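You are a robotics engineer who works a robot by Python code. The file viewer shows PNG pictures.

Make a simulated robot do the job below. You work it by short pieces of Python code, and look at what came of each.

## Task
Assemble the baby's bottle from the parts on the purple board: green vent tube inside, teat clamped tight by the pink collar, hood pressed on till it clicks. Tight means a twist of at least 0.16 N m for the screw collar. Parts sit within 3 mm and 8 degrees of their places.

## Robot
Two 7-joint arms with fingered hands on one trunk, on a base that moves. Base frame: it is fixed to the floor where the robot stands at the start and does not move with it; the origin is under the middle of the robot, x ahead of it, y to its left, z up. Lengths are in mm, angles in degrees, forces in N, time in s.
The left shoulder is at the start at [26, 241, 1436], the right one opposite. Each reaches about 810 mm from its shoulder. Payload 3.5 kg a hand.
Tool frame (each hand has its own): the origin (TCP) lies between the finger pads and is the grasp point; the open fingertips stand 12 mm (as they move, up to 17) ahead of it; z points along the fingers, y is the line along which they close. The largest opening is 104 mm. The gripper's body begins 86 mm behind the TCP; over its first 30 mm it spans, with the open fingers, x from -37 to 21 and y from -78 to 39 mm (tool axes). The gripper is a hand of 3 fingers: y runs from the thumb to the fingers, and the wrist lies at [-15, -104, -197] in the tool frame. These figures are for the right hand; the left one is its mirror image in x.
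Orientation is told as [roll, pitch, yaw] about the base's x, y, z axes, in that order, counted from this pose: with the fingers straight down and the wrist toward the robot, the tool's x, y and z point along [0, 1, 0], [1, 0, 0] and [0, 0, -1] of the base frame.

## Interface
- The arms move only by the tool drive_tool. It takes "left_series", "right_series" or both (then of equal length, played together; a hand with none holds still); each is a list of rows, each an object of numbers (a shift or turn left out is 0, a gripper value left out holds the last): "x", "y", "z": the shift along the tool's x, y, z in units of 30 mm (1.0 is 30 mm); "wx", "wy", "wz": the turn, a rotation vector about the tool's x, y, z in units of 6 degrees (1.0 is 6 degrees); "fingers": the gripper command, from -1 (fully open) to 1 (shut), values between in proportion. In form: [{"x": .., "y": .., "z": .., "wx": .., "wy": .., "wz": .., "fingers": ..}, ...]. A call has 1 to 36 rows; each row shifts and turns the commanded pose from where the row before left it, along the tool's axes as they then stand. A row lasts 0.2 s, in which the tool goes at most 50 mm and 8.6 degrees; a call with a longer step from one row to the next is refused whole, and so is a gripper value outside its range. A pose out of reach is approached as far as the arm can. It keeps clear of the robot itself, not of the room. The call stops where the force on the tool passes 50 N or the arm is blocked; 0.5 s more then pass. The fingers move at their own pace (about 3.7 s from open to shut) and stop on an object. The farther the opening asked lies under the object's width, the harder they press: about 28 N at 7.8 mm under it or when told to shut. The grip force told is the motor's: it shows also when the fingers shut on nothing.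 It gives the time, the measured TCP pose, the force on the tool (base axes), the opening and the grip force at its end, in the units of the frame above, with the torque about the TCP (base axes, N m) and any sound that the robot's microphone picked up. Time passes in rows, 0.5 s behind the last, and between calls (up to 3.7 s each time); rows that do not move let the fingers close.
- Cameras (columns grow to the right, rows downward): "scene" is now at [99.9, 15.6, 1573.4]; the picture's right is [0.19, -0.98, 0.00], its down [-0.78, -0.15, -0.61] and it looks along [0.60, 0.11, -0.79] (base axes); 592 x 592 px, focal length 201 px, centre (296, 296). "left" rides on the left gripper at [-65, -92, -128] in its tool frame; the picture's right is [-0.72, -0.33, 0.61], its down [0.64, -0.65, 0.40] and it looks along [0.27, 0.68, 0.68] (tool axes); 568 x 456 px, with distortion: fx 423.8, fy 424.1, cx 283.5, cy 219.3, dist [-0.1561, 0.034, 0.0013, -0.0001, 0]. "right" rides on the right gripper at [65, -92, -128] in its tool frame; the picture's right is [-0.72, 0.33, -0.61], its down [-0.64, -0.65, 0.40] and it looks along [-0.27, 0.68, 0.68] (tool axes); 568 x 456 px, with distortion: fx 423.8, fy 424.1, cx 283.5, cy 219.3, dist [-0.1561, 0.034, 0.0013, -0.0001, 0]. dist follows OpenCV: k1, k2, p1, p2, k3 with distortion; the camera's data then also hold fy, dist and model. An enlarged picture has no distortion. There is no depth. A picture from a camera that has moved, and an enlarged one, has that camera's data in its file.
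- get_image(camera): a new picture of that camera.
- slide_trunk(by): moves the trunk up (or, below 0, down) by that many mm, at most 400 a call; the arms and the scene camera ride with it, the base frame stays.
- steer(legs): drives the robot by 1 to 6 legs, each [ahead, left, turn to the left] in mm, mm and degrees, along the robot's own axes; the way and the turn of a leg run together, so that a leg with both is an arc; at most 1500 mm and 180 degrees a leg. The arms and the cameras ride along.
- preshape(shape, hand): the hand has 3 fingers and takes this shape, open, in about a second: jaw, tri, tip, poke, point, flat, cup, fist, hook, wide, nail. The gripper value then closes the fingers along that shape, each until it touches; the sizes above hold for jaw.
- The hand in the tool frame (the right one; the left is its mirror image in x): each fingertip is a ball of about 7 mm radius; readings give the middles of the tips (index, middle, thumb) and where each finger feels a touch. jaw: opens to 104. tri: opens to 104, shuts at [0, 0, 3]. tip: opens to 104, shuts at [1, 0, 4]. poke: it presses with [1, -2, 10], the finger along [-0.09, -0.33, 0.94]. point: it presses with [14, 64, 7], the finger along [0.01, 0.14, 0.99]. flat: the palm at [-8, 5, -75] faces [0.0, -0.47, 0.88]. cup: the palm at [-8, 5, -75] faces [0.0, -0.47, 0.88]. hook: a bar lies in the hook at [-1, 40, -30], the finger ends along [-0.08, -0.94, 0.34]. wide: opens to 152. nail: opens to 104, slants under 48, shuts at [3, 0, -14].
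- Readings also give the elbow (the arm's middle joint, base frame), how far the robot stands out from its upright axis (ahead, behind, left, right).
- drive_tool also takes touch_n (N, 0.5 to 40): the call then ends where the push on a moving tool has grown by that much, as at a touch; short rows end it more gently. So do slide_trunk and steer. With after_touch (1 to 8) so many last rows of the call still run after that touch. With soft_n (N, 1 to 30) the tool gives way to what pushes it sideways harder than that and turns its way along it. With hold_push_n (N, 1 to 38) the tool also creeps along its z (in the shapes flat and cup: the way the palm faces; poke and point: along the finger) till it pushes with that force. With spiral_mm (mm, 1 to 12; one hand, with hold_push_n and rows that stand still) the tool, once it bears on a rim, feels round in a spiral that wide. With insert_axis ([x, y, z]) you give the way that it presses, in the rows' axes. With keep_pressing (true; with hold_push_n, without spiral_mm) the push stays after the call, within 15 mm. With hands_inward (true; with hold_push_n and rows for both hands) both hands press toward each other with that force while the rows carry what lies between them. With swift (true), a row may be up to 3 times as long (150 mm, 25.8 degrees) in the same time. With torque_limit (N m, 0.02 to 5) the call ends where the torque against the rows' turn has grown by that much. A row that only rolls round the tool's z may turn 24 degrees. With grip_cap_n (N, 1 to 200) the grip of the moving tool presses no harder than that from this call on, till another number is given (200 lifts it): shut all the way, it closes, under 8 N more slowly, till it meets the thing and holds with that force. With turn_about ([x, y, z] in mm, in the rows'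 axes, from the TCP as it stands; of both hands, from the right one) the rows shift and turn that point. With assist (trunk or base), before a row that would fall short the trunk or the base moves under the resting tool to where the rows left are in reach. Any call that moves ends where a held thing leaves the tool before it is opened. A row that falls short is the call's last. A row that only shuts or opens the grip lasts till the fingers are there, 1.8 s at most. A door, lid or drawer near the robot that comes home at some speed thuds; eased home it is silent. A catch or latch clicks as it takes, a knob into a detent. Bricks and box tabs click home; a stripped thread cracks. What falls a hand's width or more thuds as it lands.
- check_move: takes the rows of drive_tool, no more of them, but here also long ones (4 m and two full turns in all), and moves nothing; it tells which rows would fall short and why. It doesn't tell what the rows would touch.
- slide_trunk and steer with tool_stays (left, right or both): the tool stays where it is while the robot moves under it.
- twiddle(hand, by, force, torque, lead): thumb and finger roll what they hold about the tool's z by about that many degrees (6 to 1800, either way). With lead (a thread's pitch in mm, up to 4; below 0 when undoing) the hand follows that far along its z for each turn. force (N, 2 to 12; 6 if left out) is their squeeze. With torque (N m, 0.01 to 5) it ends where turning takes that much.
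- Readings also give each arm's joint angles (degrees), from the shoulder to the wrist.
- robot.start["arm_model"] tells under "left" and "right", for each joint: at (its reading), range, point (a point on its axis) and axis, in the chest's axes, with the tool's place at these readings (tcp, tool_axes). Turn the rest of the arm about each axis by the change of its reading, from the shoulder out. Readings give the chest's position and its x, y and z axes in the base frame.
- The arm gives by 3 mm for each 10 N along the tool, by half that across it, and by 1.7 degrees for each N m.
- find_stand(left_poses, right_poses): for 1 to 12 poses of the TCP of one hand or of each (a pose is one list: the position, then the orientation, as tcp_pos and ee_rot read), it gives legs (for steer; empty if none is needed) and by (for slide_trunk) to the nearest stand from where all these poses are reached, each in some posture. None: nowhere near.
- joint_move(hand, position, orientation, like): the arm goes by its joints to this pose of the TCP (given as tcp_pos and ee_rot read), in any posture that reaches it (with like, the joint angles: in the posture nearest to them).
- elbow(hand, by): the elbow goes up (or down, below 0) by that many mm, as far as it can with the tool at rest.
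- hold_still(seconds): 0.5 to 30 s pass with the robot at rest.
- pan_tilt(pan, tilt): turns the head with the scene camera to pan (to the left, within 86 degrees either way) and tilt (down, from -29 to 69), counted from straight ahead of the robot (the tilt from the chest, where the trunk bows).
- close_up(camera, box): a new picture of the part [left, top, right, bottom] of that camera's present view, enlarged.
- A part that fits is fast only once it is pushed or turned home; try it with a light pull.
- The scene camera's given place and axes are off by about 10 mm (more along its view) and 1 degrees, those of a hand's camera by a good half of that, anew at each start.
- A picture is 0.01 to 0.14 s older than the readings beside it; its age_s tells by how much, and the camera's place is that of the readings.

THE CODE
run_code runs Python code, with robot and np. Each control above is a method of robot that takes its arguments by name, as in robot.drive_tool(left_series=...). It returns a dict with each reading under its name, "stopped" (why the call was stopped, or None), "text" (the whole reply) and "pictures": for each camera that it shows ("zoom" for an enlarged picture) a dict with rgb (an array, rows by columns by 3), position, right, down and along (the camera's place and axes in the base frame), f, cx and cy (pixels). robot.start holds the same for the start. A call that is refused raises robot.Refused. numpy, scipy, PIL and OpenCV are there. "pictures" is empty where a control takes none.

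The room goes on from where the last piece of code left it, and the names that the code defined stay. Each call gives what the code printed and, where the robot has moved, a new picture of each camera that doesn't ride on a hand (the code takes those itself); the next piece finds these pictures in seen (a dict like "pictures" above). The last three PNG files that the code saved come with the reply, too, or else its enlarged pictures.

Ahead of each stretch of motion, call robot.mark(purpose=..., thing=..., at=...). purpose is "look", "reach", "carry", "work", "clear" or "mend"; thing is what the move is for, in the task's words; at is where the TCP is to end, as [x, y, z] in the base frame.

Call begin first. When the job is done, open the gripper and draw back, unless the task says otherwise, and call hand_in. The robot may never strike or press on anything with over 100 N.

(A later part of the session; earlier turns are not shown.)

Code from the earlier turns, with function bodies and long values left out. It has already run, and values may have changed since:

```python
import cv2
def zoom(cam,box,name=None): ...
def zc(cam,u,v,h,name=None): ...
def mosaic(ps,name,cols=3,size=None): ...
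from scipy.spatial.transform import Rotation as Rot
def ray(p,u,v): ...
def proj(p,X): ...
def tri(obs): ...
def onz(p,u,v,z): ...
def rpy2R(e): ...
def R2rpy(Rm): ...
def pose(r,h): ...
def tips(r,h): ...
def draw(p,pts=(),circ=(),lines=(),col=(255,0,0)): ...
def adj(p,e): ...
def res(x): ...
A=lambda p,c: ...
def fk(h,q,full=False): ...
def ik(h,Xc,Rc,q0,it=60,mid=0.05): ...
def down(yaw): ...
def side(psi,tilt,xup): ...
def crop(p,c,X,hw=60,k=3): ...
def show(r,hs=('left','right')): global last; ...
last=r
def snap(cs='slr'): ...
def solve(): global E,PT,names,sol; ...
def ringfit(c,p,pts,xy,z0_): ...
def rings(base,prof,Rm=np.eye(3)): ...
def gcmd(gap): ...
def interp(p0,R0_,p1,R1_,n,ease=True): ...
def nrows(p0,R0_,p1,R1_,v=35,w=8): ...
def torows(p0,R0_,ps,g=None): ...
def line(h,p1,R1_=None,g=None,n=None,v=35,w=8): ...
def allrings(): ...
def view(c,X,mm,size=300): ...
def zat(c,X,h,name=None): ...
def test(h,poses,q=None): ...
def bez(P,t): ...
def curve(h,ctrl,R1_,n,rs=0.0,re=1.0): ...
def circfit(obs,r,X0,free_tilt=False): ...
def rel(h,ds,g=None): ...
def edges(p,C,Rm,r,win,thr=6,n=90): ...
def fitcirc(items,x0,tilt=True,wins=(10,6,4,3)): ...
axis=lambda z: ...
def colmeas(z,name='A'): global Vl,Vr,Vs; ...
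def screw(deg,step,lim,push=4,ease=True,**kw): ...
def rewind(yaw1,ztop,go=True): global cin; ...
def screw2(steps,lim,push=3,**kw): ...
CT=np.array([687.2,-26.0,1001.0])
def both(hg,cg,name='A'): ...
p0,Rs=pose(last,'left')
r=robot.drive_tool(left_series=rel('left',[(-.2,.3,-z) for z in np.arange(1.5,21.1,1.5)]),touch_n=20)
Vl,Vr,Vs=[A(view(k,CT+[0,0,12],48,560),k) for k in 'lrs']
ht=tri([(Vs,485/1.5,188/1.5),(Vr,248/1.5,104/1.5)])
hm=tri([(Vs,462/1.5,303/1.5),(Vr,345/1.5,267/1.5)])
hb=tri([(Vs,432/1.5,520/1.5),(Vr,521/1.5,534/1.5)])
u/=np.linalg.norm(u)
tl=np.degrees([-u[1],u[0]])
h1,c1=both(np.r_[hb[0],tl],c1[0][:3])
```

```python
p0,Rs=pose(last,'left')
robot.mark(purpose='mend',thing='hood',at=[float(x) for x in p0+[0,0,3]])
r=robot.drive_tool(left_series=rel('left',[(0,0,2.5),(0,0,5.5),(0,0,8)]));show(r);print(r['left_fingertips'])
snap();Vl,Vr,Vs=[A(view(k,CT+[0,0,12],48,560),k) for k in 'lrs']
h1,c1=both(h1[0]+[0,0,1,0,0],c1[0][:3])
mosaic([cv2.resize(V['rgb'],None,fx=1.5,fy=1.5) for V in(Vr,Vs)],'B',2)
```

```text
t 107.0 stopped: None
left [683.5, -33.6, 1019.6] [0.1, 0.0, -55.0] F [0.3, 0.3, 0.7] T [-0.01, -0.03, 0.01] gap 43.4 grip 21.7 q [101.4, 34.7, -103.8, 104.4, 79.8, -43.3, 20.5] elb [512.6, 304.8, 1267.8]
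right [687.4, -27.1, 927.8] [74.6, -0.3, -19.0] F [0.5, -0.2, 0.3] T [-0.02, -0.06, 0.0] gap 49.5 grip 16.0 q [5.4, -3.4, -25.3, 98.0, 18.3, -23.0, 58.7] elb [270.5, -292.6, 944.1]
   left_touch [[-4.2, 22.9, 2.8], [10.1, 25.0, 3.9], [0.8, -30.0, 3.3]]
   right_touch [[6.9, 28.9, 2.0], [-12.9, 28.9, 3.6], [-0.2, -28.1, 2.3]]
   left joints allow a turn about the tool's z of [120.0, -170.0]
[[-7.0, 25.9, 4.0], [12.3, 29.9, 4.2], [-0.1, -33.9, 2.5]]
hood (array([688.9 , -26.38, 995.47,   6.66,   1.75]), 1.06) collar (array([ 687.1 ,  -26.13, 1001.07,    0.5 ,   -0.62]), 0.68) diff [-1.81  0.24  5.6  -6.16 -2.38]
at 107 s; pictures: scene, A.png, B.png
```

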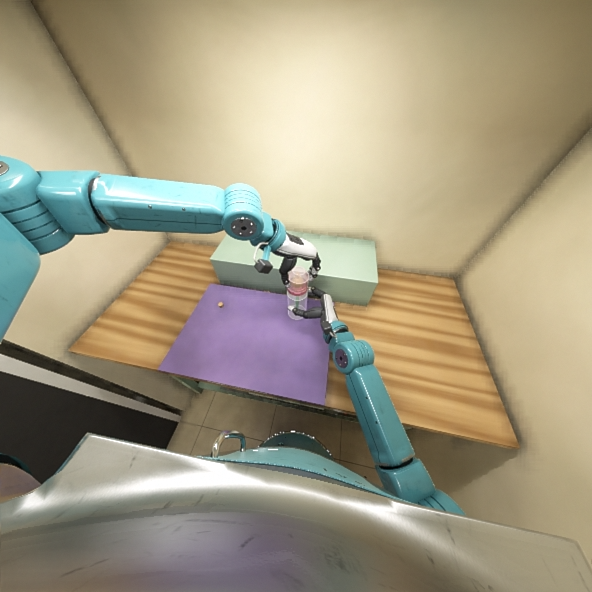

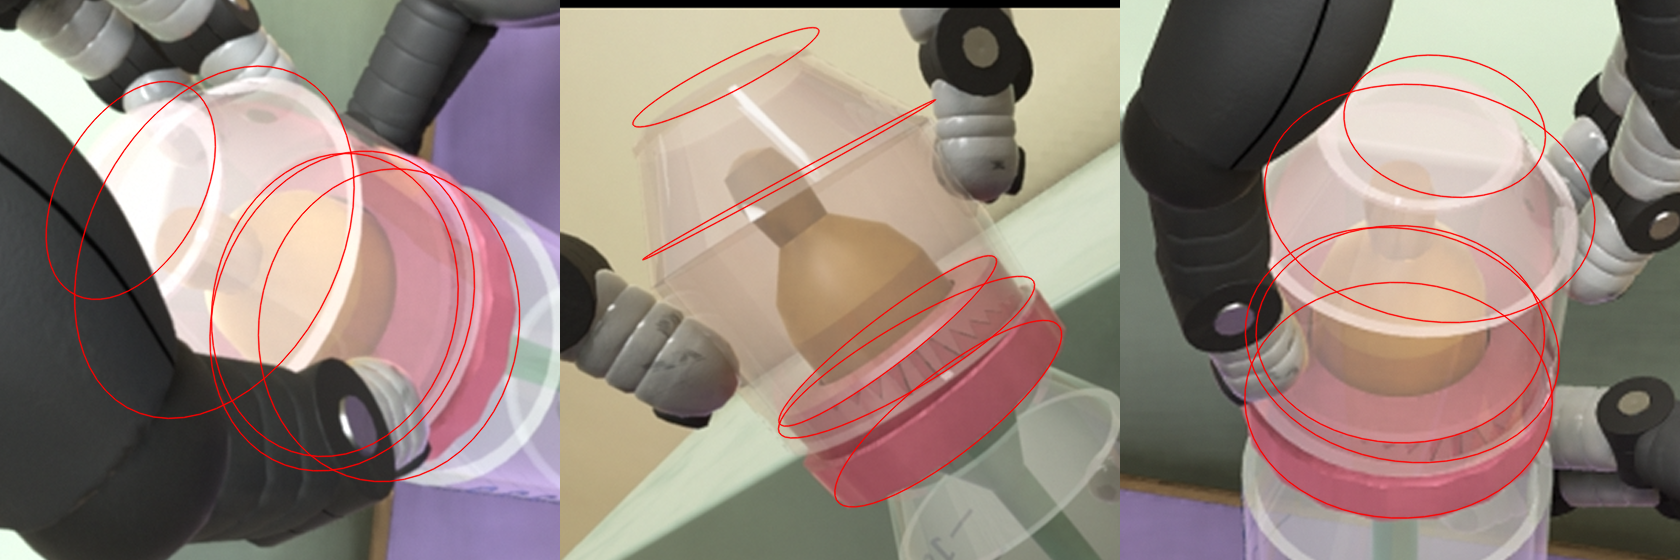

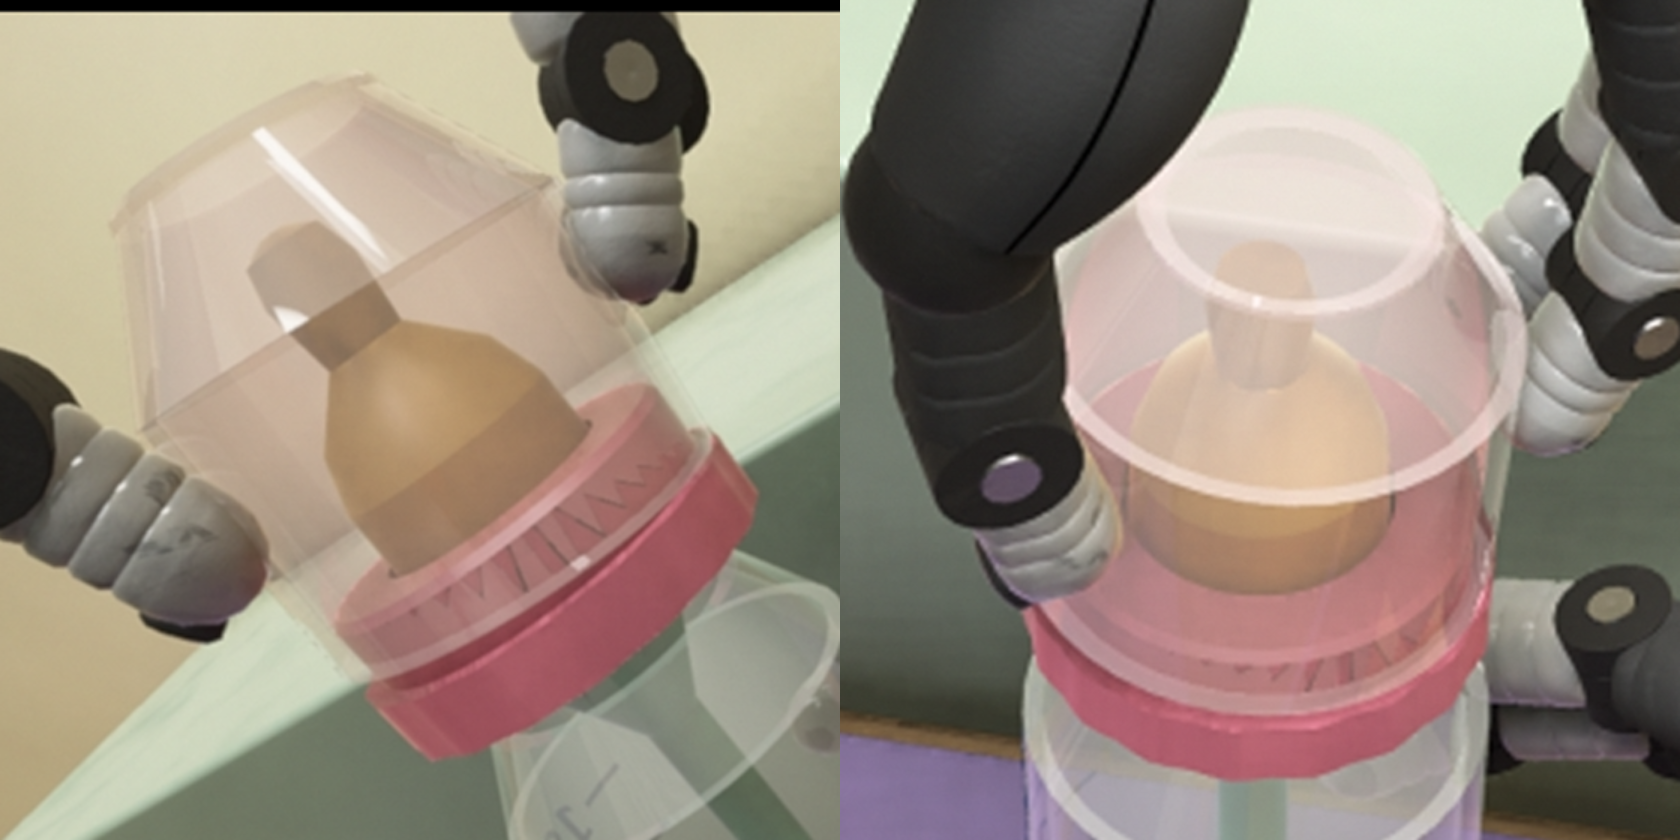

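```python
ht=tri([(Vs,449/1.5,209/1.5),(Vr,242/1.5,150/1.5)]);hm=tri([(Vs,435/1.5,325/1.5),(Vr,346/1.5,304/1.5)]);hb=tri([(Vs,424/1.5,541/1.5),(Vr,532/1.5,554/1.5)]);print(ht,hm,hb)
u=ht[0]-hb[0];u/=np.linalg.norm(u);tl=np.degrees([-u[1],u[0]]);print(tl)
h1,c1=both(np.r_[hb[0],tl],c1[0][:3])
print(tri([(Vs,422/1.5,266/1.5),(Vr,283/1.5,246/1.5)]),tri([(Vs,419/1.5,500/1.5),(Vr,492/1.5,506/1.5)]))
```

```text
(array([ 688.93,  -29.11, 1045.88]), [0.5, 0.5]) (array([ 688.34,  -27.55, 1027.85]), [0.2, 0.2]) (array([686.91, -26.46, 992.09]), [0.3, 0.3])
[2.82 2.15]
hood (array([687.98, -25.77, 991.81,   3.23,   2.  ]), 1.13) collar (array([ 687.12,  -26.15, 1000.99,    0.39,   -0.44]), 0.74) diff [-0.86 -0.38  9.18 -2.83 -2.43]
(array([ 688.81,  -25.85, 1036.44]), [0.1, 0.1]) (array([686.78, -26.14, 999.78]), [0.1, 0.1])
at 107 s; pictures: A.png
```

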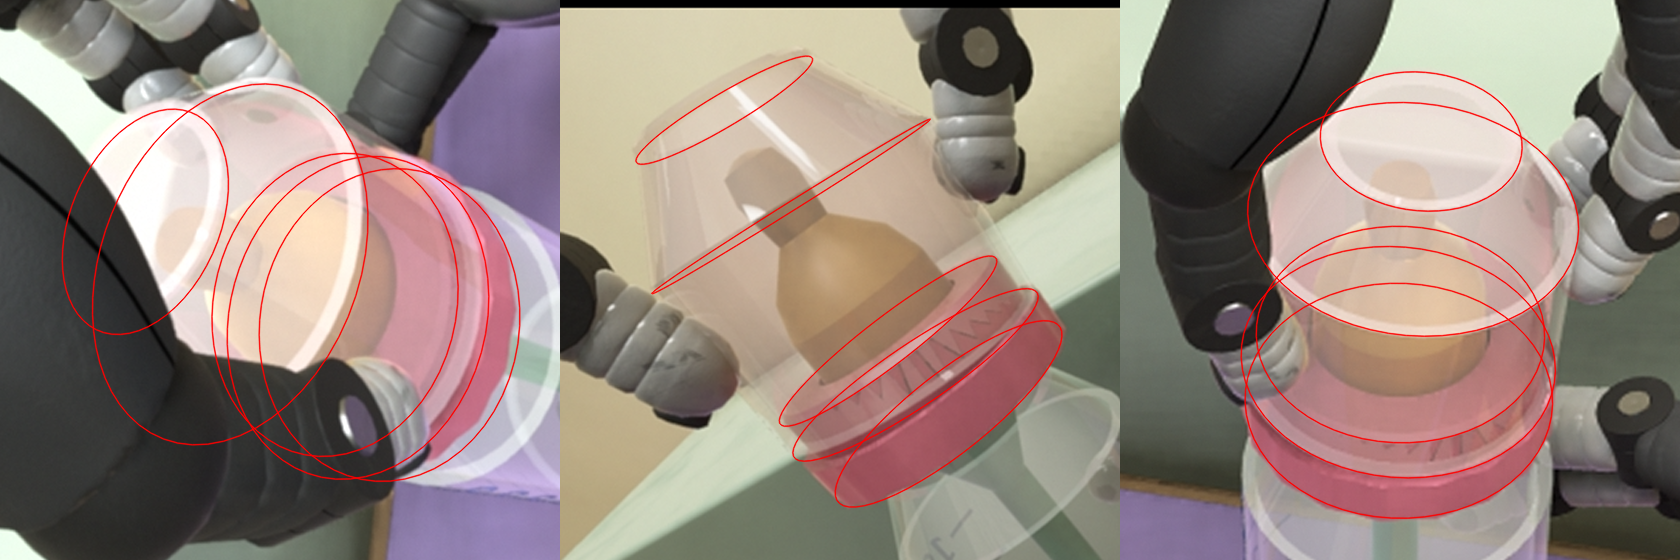

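```python
p0,Rs=pose(last,'left');pv=np.array([687.3,-26.2,994])
ps=[]
for t,dz in[(.33,.5),(.67,1),(1,1.6)]+[(1,z) for z in np.arange(2.6,10,1)]:
    Q=Rot.from_rotvec(np.radians([-2.9*t,-2.0*t,0])).as_matrix();ps.append((pv+Q@(p0-pv)-[0,0,dz],Q@Rs))
robot.mark(purpose='work',thing='hood',at=[float(x) for x in ps[3][0]])
r=robot.drive_tool(left_series=torows(p0,Rs,ps),touch_n=22);show(r);print(r['left_fingertips'])
snap();Vl,Vr,Vs=[A(view(k,CT+[0,0,12],48,560),k) for k in 'lrs']
mosaic([cv2.resize(V['rgb'],None,fx=1.5,fy=1.5) for V in(Vr,Vs)],'B',2)
```

```text
t 109.5 stopped: None
left [684.4, -35.0, 1017.3] [-0.1, -3.8, -55.0] F [-2.3, 1.9, 12.1] T [0.0, -0.06, 0.02] gap 43.6 grip 21.7 q [99.7, 37.0, -103.4, 106.4, 75.8, -39.8, 22.1] elb [509.7, 315.9, 1262.4]
right [687.3, -27.4, 927.9] [74.6, -0.2, -19.0] F [2.2, -1.4, 0.8] T [-0.03, 0.03, 0.01] gap 49.7 grip 16.3 q [5.5, -3.3, -25.3, 97.8, 18.5, -23.0, 58.7] elb [272.5, -293.1, 952.3]
   left_touch [[-4.8, 22.3, 3.1], [9.7, 24.8, 3.7], [-0.1, -30.3, 2.3]]
   right_touch [[5.9, 28.6, 3.3], [-11.8, 29.2, 3.8], [0.1, -27.4, 1.9]]
   left joints allow a turn about the tool's z of [160.0, -160.0]
   heard snap
[[-7.0, 25.9, 4.0], [11.6, 29.3, 4.5], [-0.5, -34.0, 1.9]]
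at 110 s; pictures: scene, B.png
```

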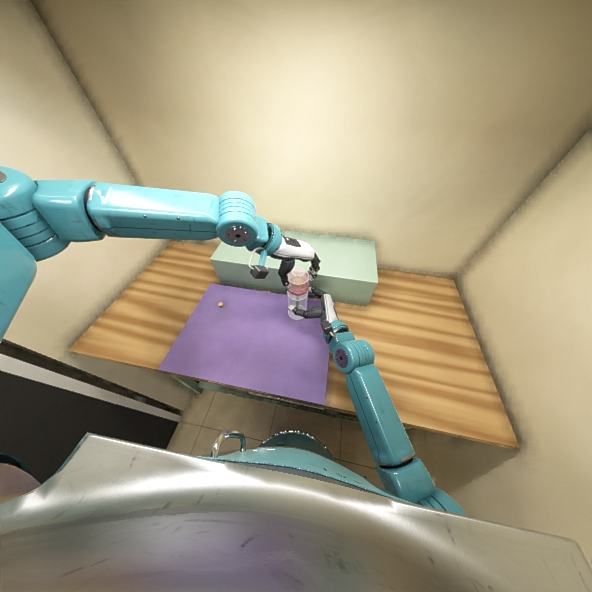

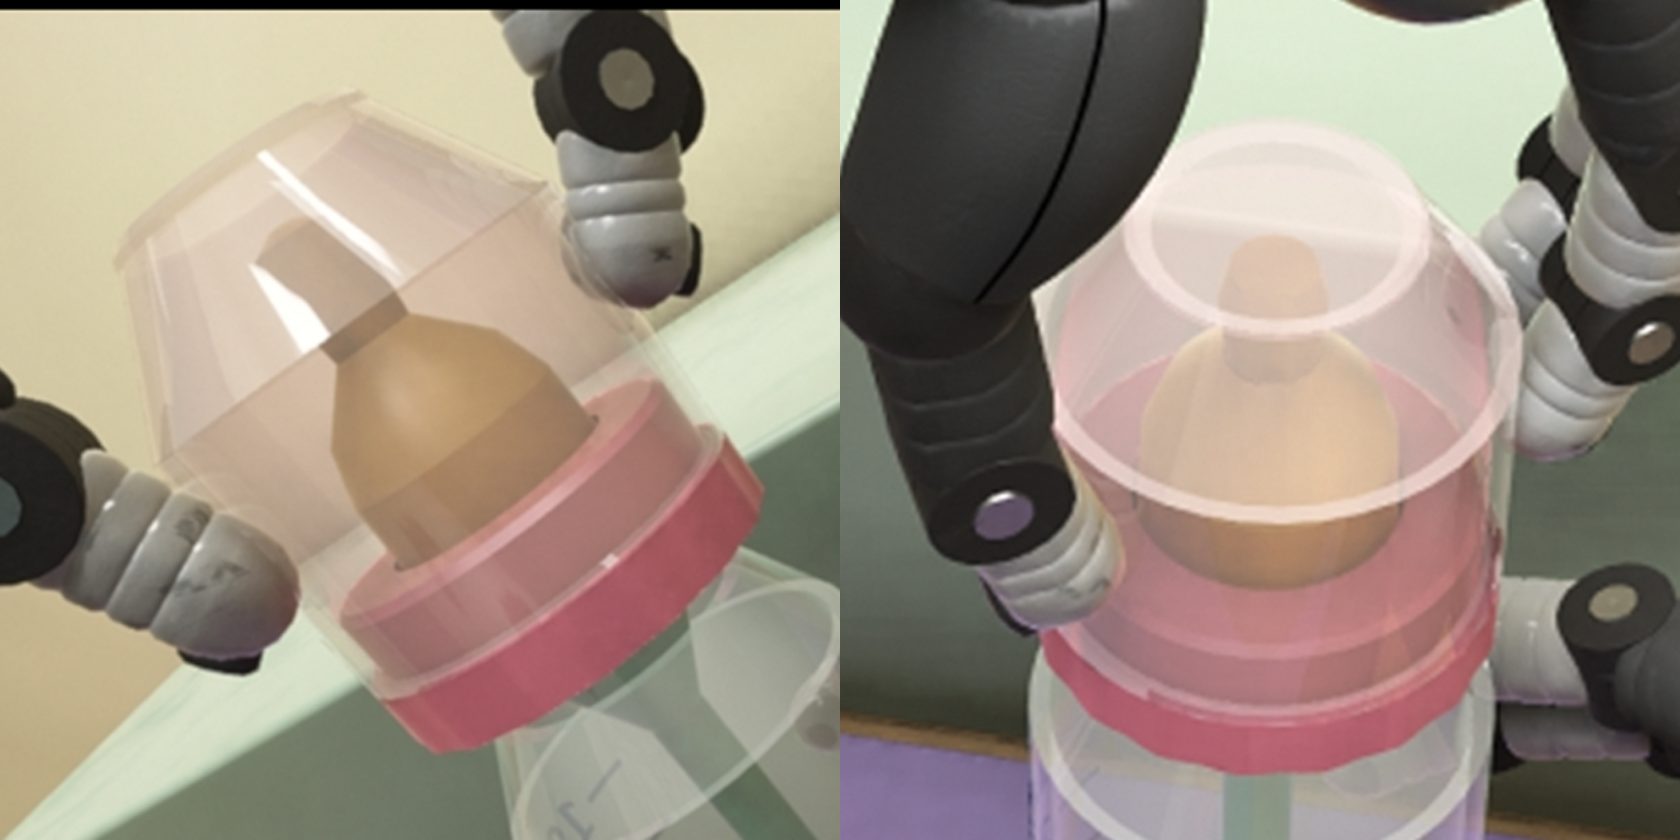

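```python
r=robot.drive_tool(left_series=rel('left',[(-.3,.3,z) for z in(2.5,5,7,8.5,8.5,8.5)]));show(r)
snap();Vl,Vr,Vs=[A(view(k,CT+[0,0,12],48,560),k) for k in 'lrs']
mosaic([Vr,Vs],'B',2)
```

```text
t 110.8 stopped: None
left [683.0, -32.3, 1017.9] [-0.2, -3.5, -55.0] F [0.4, -0.5, 1.2] T [-0.09, -0.09, 0.0] gap 43.4 grip 21.6 q [100.4, 37.1, -104.3, 106.6, 76.4, -39.3, 22.1] elb [506.6, 318.1, 1265.1]
right [687.3, -25.6, 928.4] [74.6, -0.2, -19.0] F [-0.6, 1.1, 1.8] T [-0.02, 0.04, 0.01] gap 50.0 grip 15.7 q [5.4, -3.4, -25.3, 97.6, 18.4, -22.8, 58.7] elb [271.3, -291.4, 949.2]
   left_mean force [-0.15, -1.22, 0.08]
   left_touch [[-3.4, 23.3, 2.9], [10.4, 25.0, 4.7], [0.1, -29.9, 2.9]]
   right_mean force [0.16, 1.15, 0.85]
   right_touch [[6.1, 29.1, 3.4], [-11.3, 29.8, 3.7], [0.6, -28.0, 1.8]]
   left joints allow a turn about the tool's z of [160.0, -160.0]
at 111 s; pictures: scene, B.png
```

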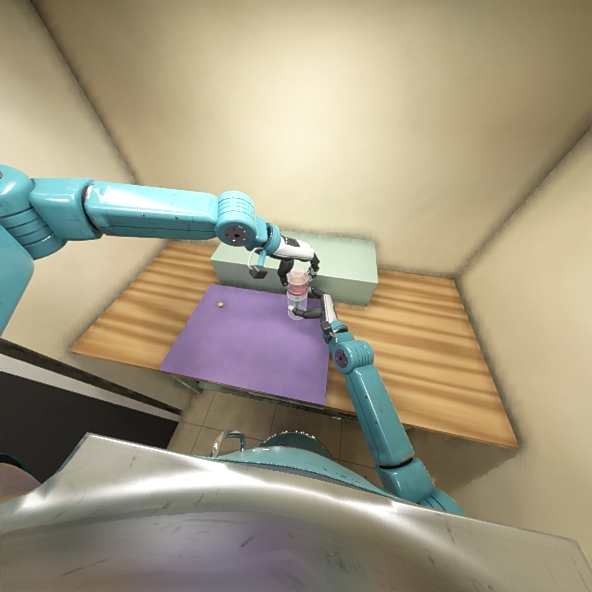

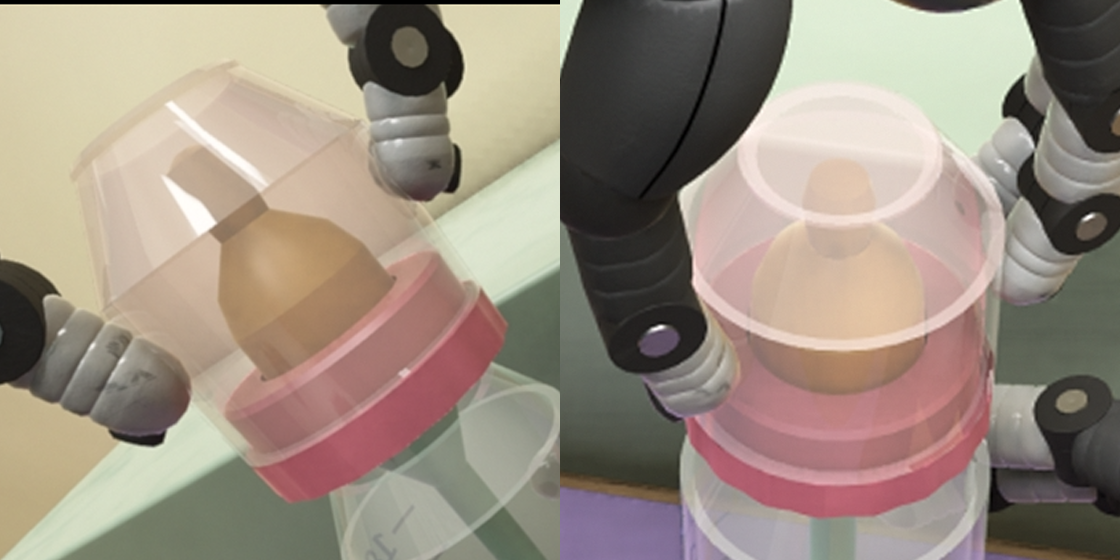

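```python
r=robot.drive_tool(left_series=rel('left',[(0,-.5,z) for z in(1.5,3,3,3,3)]));show(r)
snap();Vl,Vr,Vs=[A(view(k,CT+[0,0,12],48,560),k) for k in 'lrs']
mosaic([Vr,Vs],'B',2)
```

```text
t 111.9 stopped: None
left [682.1, -31.1, 1019.6] [-0.2, -3.5, -55.0] F [1.6, -0.4, -4.1] T [-0.14, -0.05, -0.02] gap 43.3 grip 21.6 q [100.6, 37.2, -104.1, 106.8, 76.5, -39.6, 22.2] elb [504.2, 315.3, 1267.6]
right [687.9, -26.3, 928.9] [74.7, -0.2, -19.0] F [-1.7, 1.9, 2.9] T [0.0, 0.02, -0.02] gap 50.4 grip 16.7 q [5.4, -3.4, -25.3, 97.8, 18.5, -22.8, 58.7] elb [271.3, -291.4, 949.2]
   left_mean force [1.15, -1.3, -3.68]
   left_touch [[-4.4, 23.3, 2.9], [10.3, 25.2, 4.1], [-0.7, -28.5, 2.9]]
   right_mean force [-1.27, 1.06, 3.11]
   right_touch [[6.5, 28.2, 2.9], [-11.1, 29.2, 4.1], [-0.6, -27.8, 1.5]]
   left joints allow a turn about the tool's z of [160.0, -160.0]
at 112 s; pictures: scene, B.png
```

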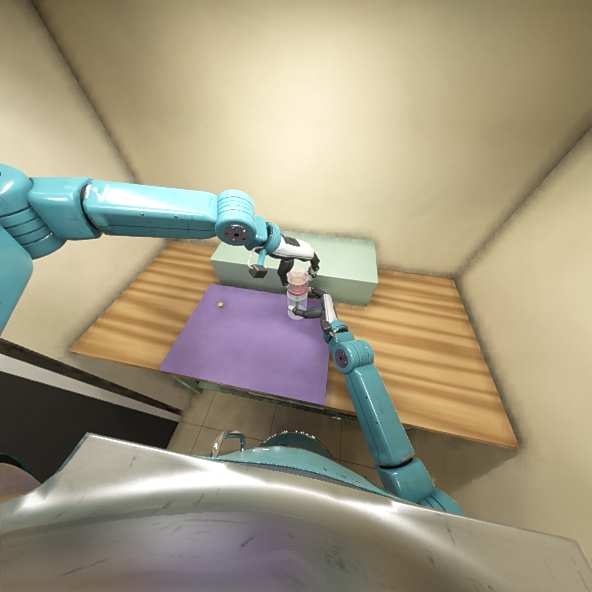

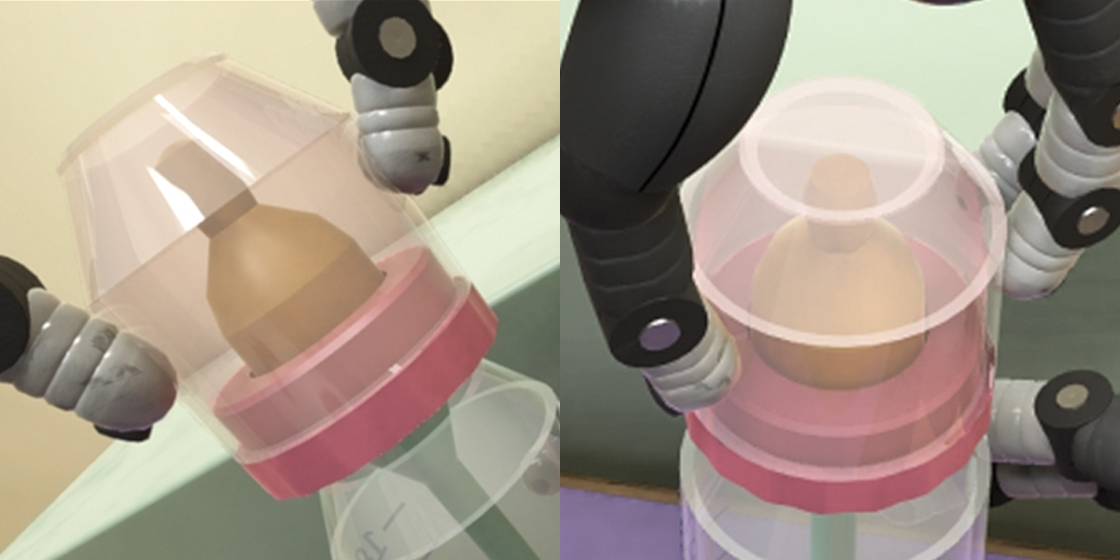

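```python
robot.mark(purpose='clear',thing="baby's bottle",at=[650,130,1110])
r=robot.drive_tool(left_series=rel('left',[(0.3,-.3,-3.3)])+[{'fingers':gcmd(80)}]);show(r)
r=robot.drive_tool(right_series=[{'fingers':gcmd(80)}]);show(r)
p0,Rs=pose(last,'left');q0,Qs=pose(last,'right')
psl=curve('left',[p0+[0,0,70],p0+[0,0,105],[670,50,1115],[650,130,1110]],Rs,10)
psr=curve('right',[q0-70*Qs[:,2],q0-115*Qs[:,2]+[0,0,15]],Qs,10)
rl,rr=torows(p0,Rs,psl),torows(q0,Qs,psr)
ck=robot.check_move(left_series=rl,right_series=rr)['text'];print(ck,np.round([p for p,_ in psl]))
if ck.startswith('every row') and last['left_finger_gap']>72 and last['right_finger_gap']>72:
    r=robot.drive_tool(left_series=rl,right_series=rr);show(r)
snap()
mosaic([view('s',CT-[0,0,45],105,600),view('r',CT-[0,0,40],110,600),view('r',CT+[0,0,8],48,600)],'B',3)
```

```text
t 113.4 stopped: None
left [683.4, -32.9, 1017.8] [-0.2, -3.4, -54.9] F [-0.2, 0.1, 0.0] T [0.02, 0.0, 0.0] gap 78.4 grip 0.1 q [100.4, 36.9, -104.2, 106.5, 76.5, -39.7, 22.2] elb [504.6, 316.5, 1266.5]
right [687.4, -25.6, 927.8] [74.7, -0.2, -19.1] F [0.3, 1.1, 0.4] T [-0.03, -0.04, 0.01] gap 50.4 grip 15.7 q [5.4, -3.3, -25.3, 97.6, 18.5, -22.8, 58.7] elb [272.0, -293.1, 950.8]
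   right_touch [[5.6, 28.1, 2.7], [-11.0, 29.3, 3.9], [-0.2, -28.9, 2.2]]
   left joints allow a turn about the tool's z of [160.0, -160.0]
t 114.8 stopped: None
left [683.4, -32.9, 1017.7] [-0.2, -3.4, -54.9] F [1.2, -0.6, 0.6] T [-0.05, 0.0, 0.02] gap 78.5 grip 0.0 q [100.4, 36.9, -104.2, 106.5, 76.5, -39.7, 22.2] elb [504.6, 316.5, 1266.5]
right [687.4, -25.9, 927.6] [74.7, -0.2, -19.1] F [0.1, 1.3, 0.4] T [0.02, -0.03, 0.0] gap 80.8 grip 0.1 q [5.4, -3.3, -25.4, 97.6, 18.5, -22.8, 58.7] elb [273.0, -294.3, 948.7]
   left_mean force [-0.01, 0.09, -0.1]
   right_mean force [-0.1, 0.37, 0.08]
   right joints allow a turn about the tool's z of [0.0, -310.0]
every row is in reach
left fingertips at the last pose, as now bent (base frame): [[673.0, 87.0, 1110.0], [687.0, 97.0, 1109.0], [623.0, 168.0, 1105.0]]
right fingertips at the last pose, as now bent (base frame): [[697.0, -141.0, 978.0], [696.0, -145.0, 962.0], [607.0, -113.0, 972.0]] [[ 683.  -33. 1029.]
 [ 683.  -32. 1051.]
 [ 682.  -27. 1079.]
 [ 679.  -10. 1100.]
 [ 675.   15. 1110.]
 [ 669.   43. 1113.]
 [ 664.   70. 1113.]
 [ 658.   97. 1112.]
 [ 653.  119. 1111.]
 [ 650.  130. 1110.]]
t 117.3 stopped: None
left [648.9, 130.0, 1109.9] [-0.2, -3.3, -55.2] F [-0.2, 0.1, 0.7] T [-0.02, 0.02, 0.0] gap 78.5 grip 0.0 q [110.0, 66.6, -97.6, 115.3, 103.0, -52.8, -7.8] elb [392.1, 422.9, 1284.5]
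right [651.1, -130.8, 972.0] [74.7, -0.2, -19.1] F [0.4, 0.0, -0.5] T [-0.03, -0.02, 0.0] gap 80.8 grip 0.0 q [-0.9, 15.6, -20.3, 118.8, 26.8, -29.9, 66.8] elb [240.4, -394.9, 953.2]
   left joints allow a turn about the tool's z of [170.0, -190.0]
   right joints allow a turn about the tool's z of [50.0, -320.0]
at 117 s; pictures: scene, B.png
```

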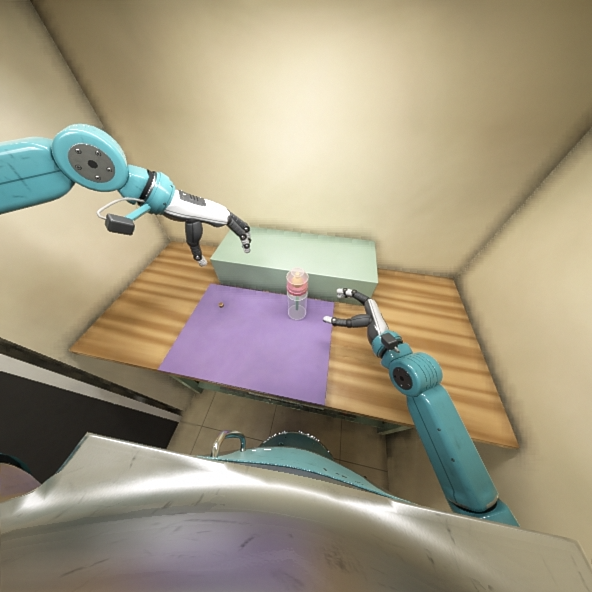

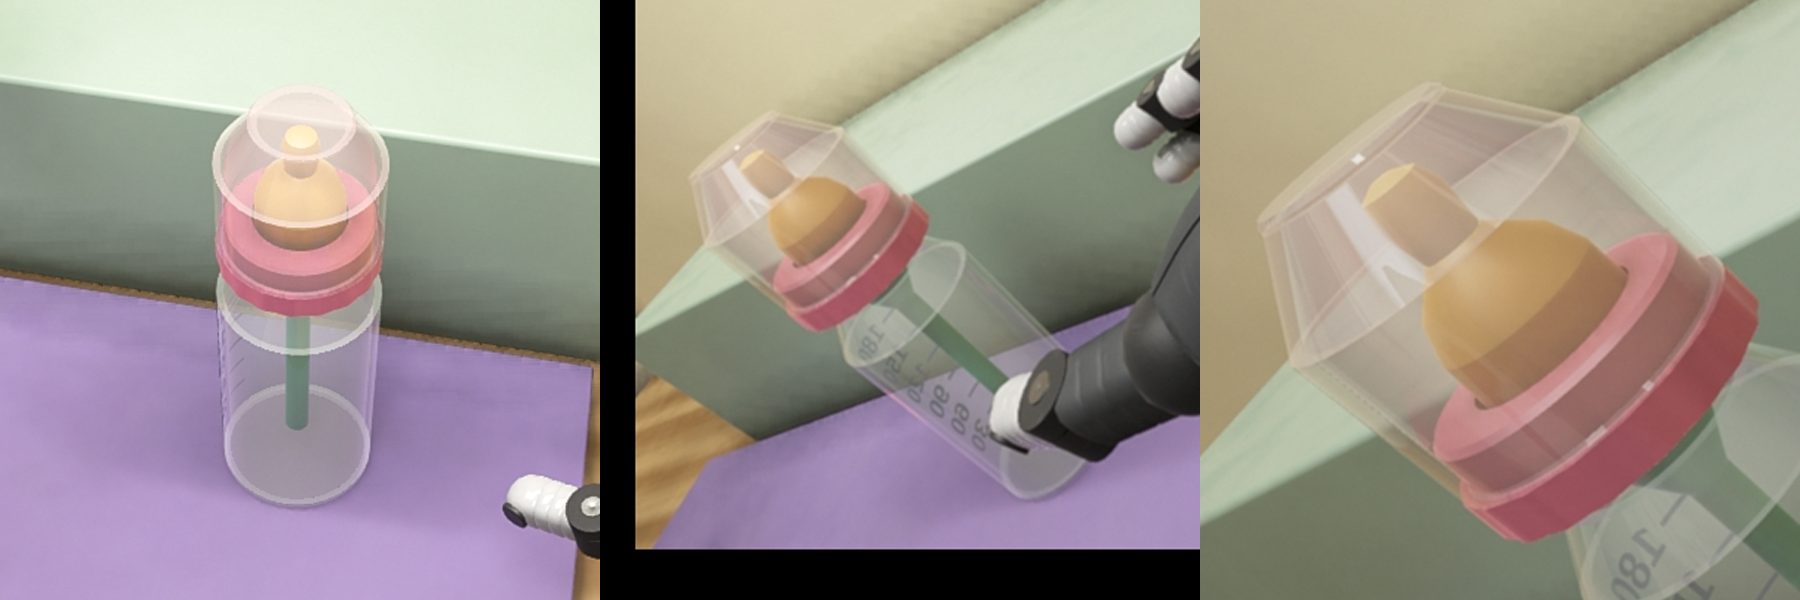

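Request:
hand_in()

```text
Handed in.
```

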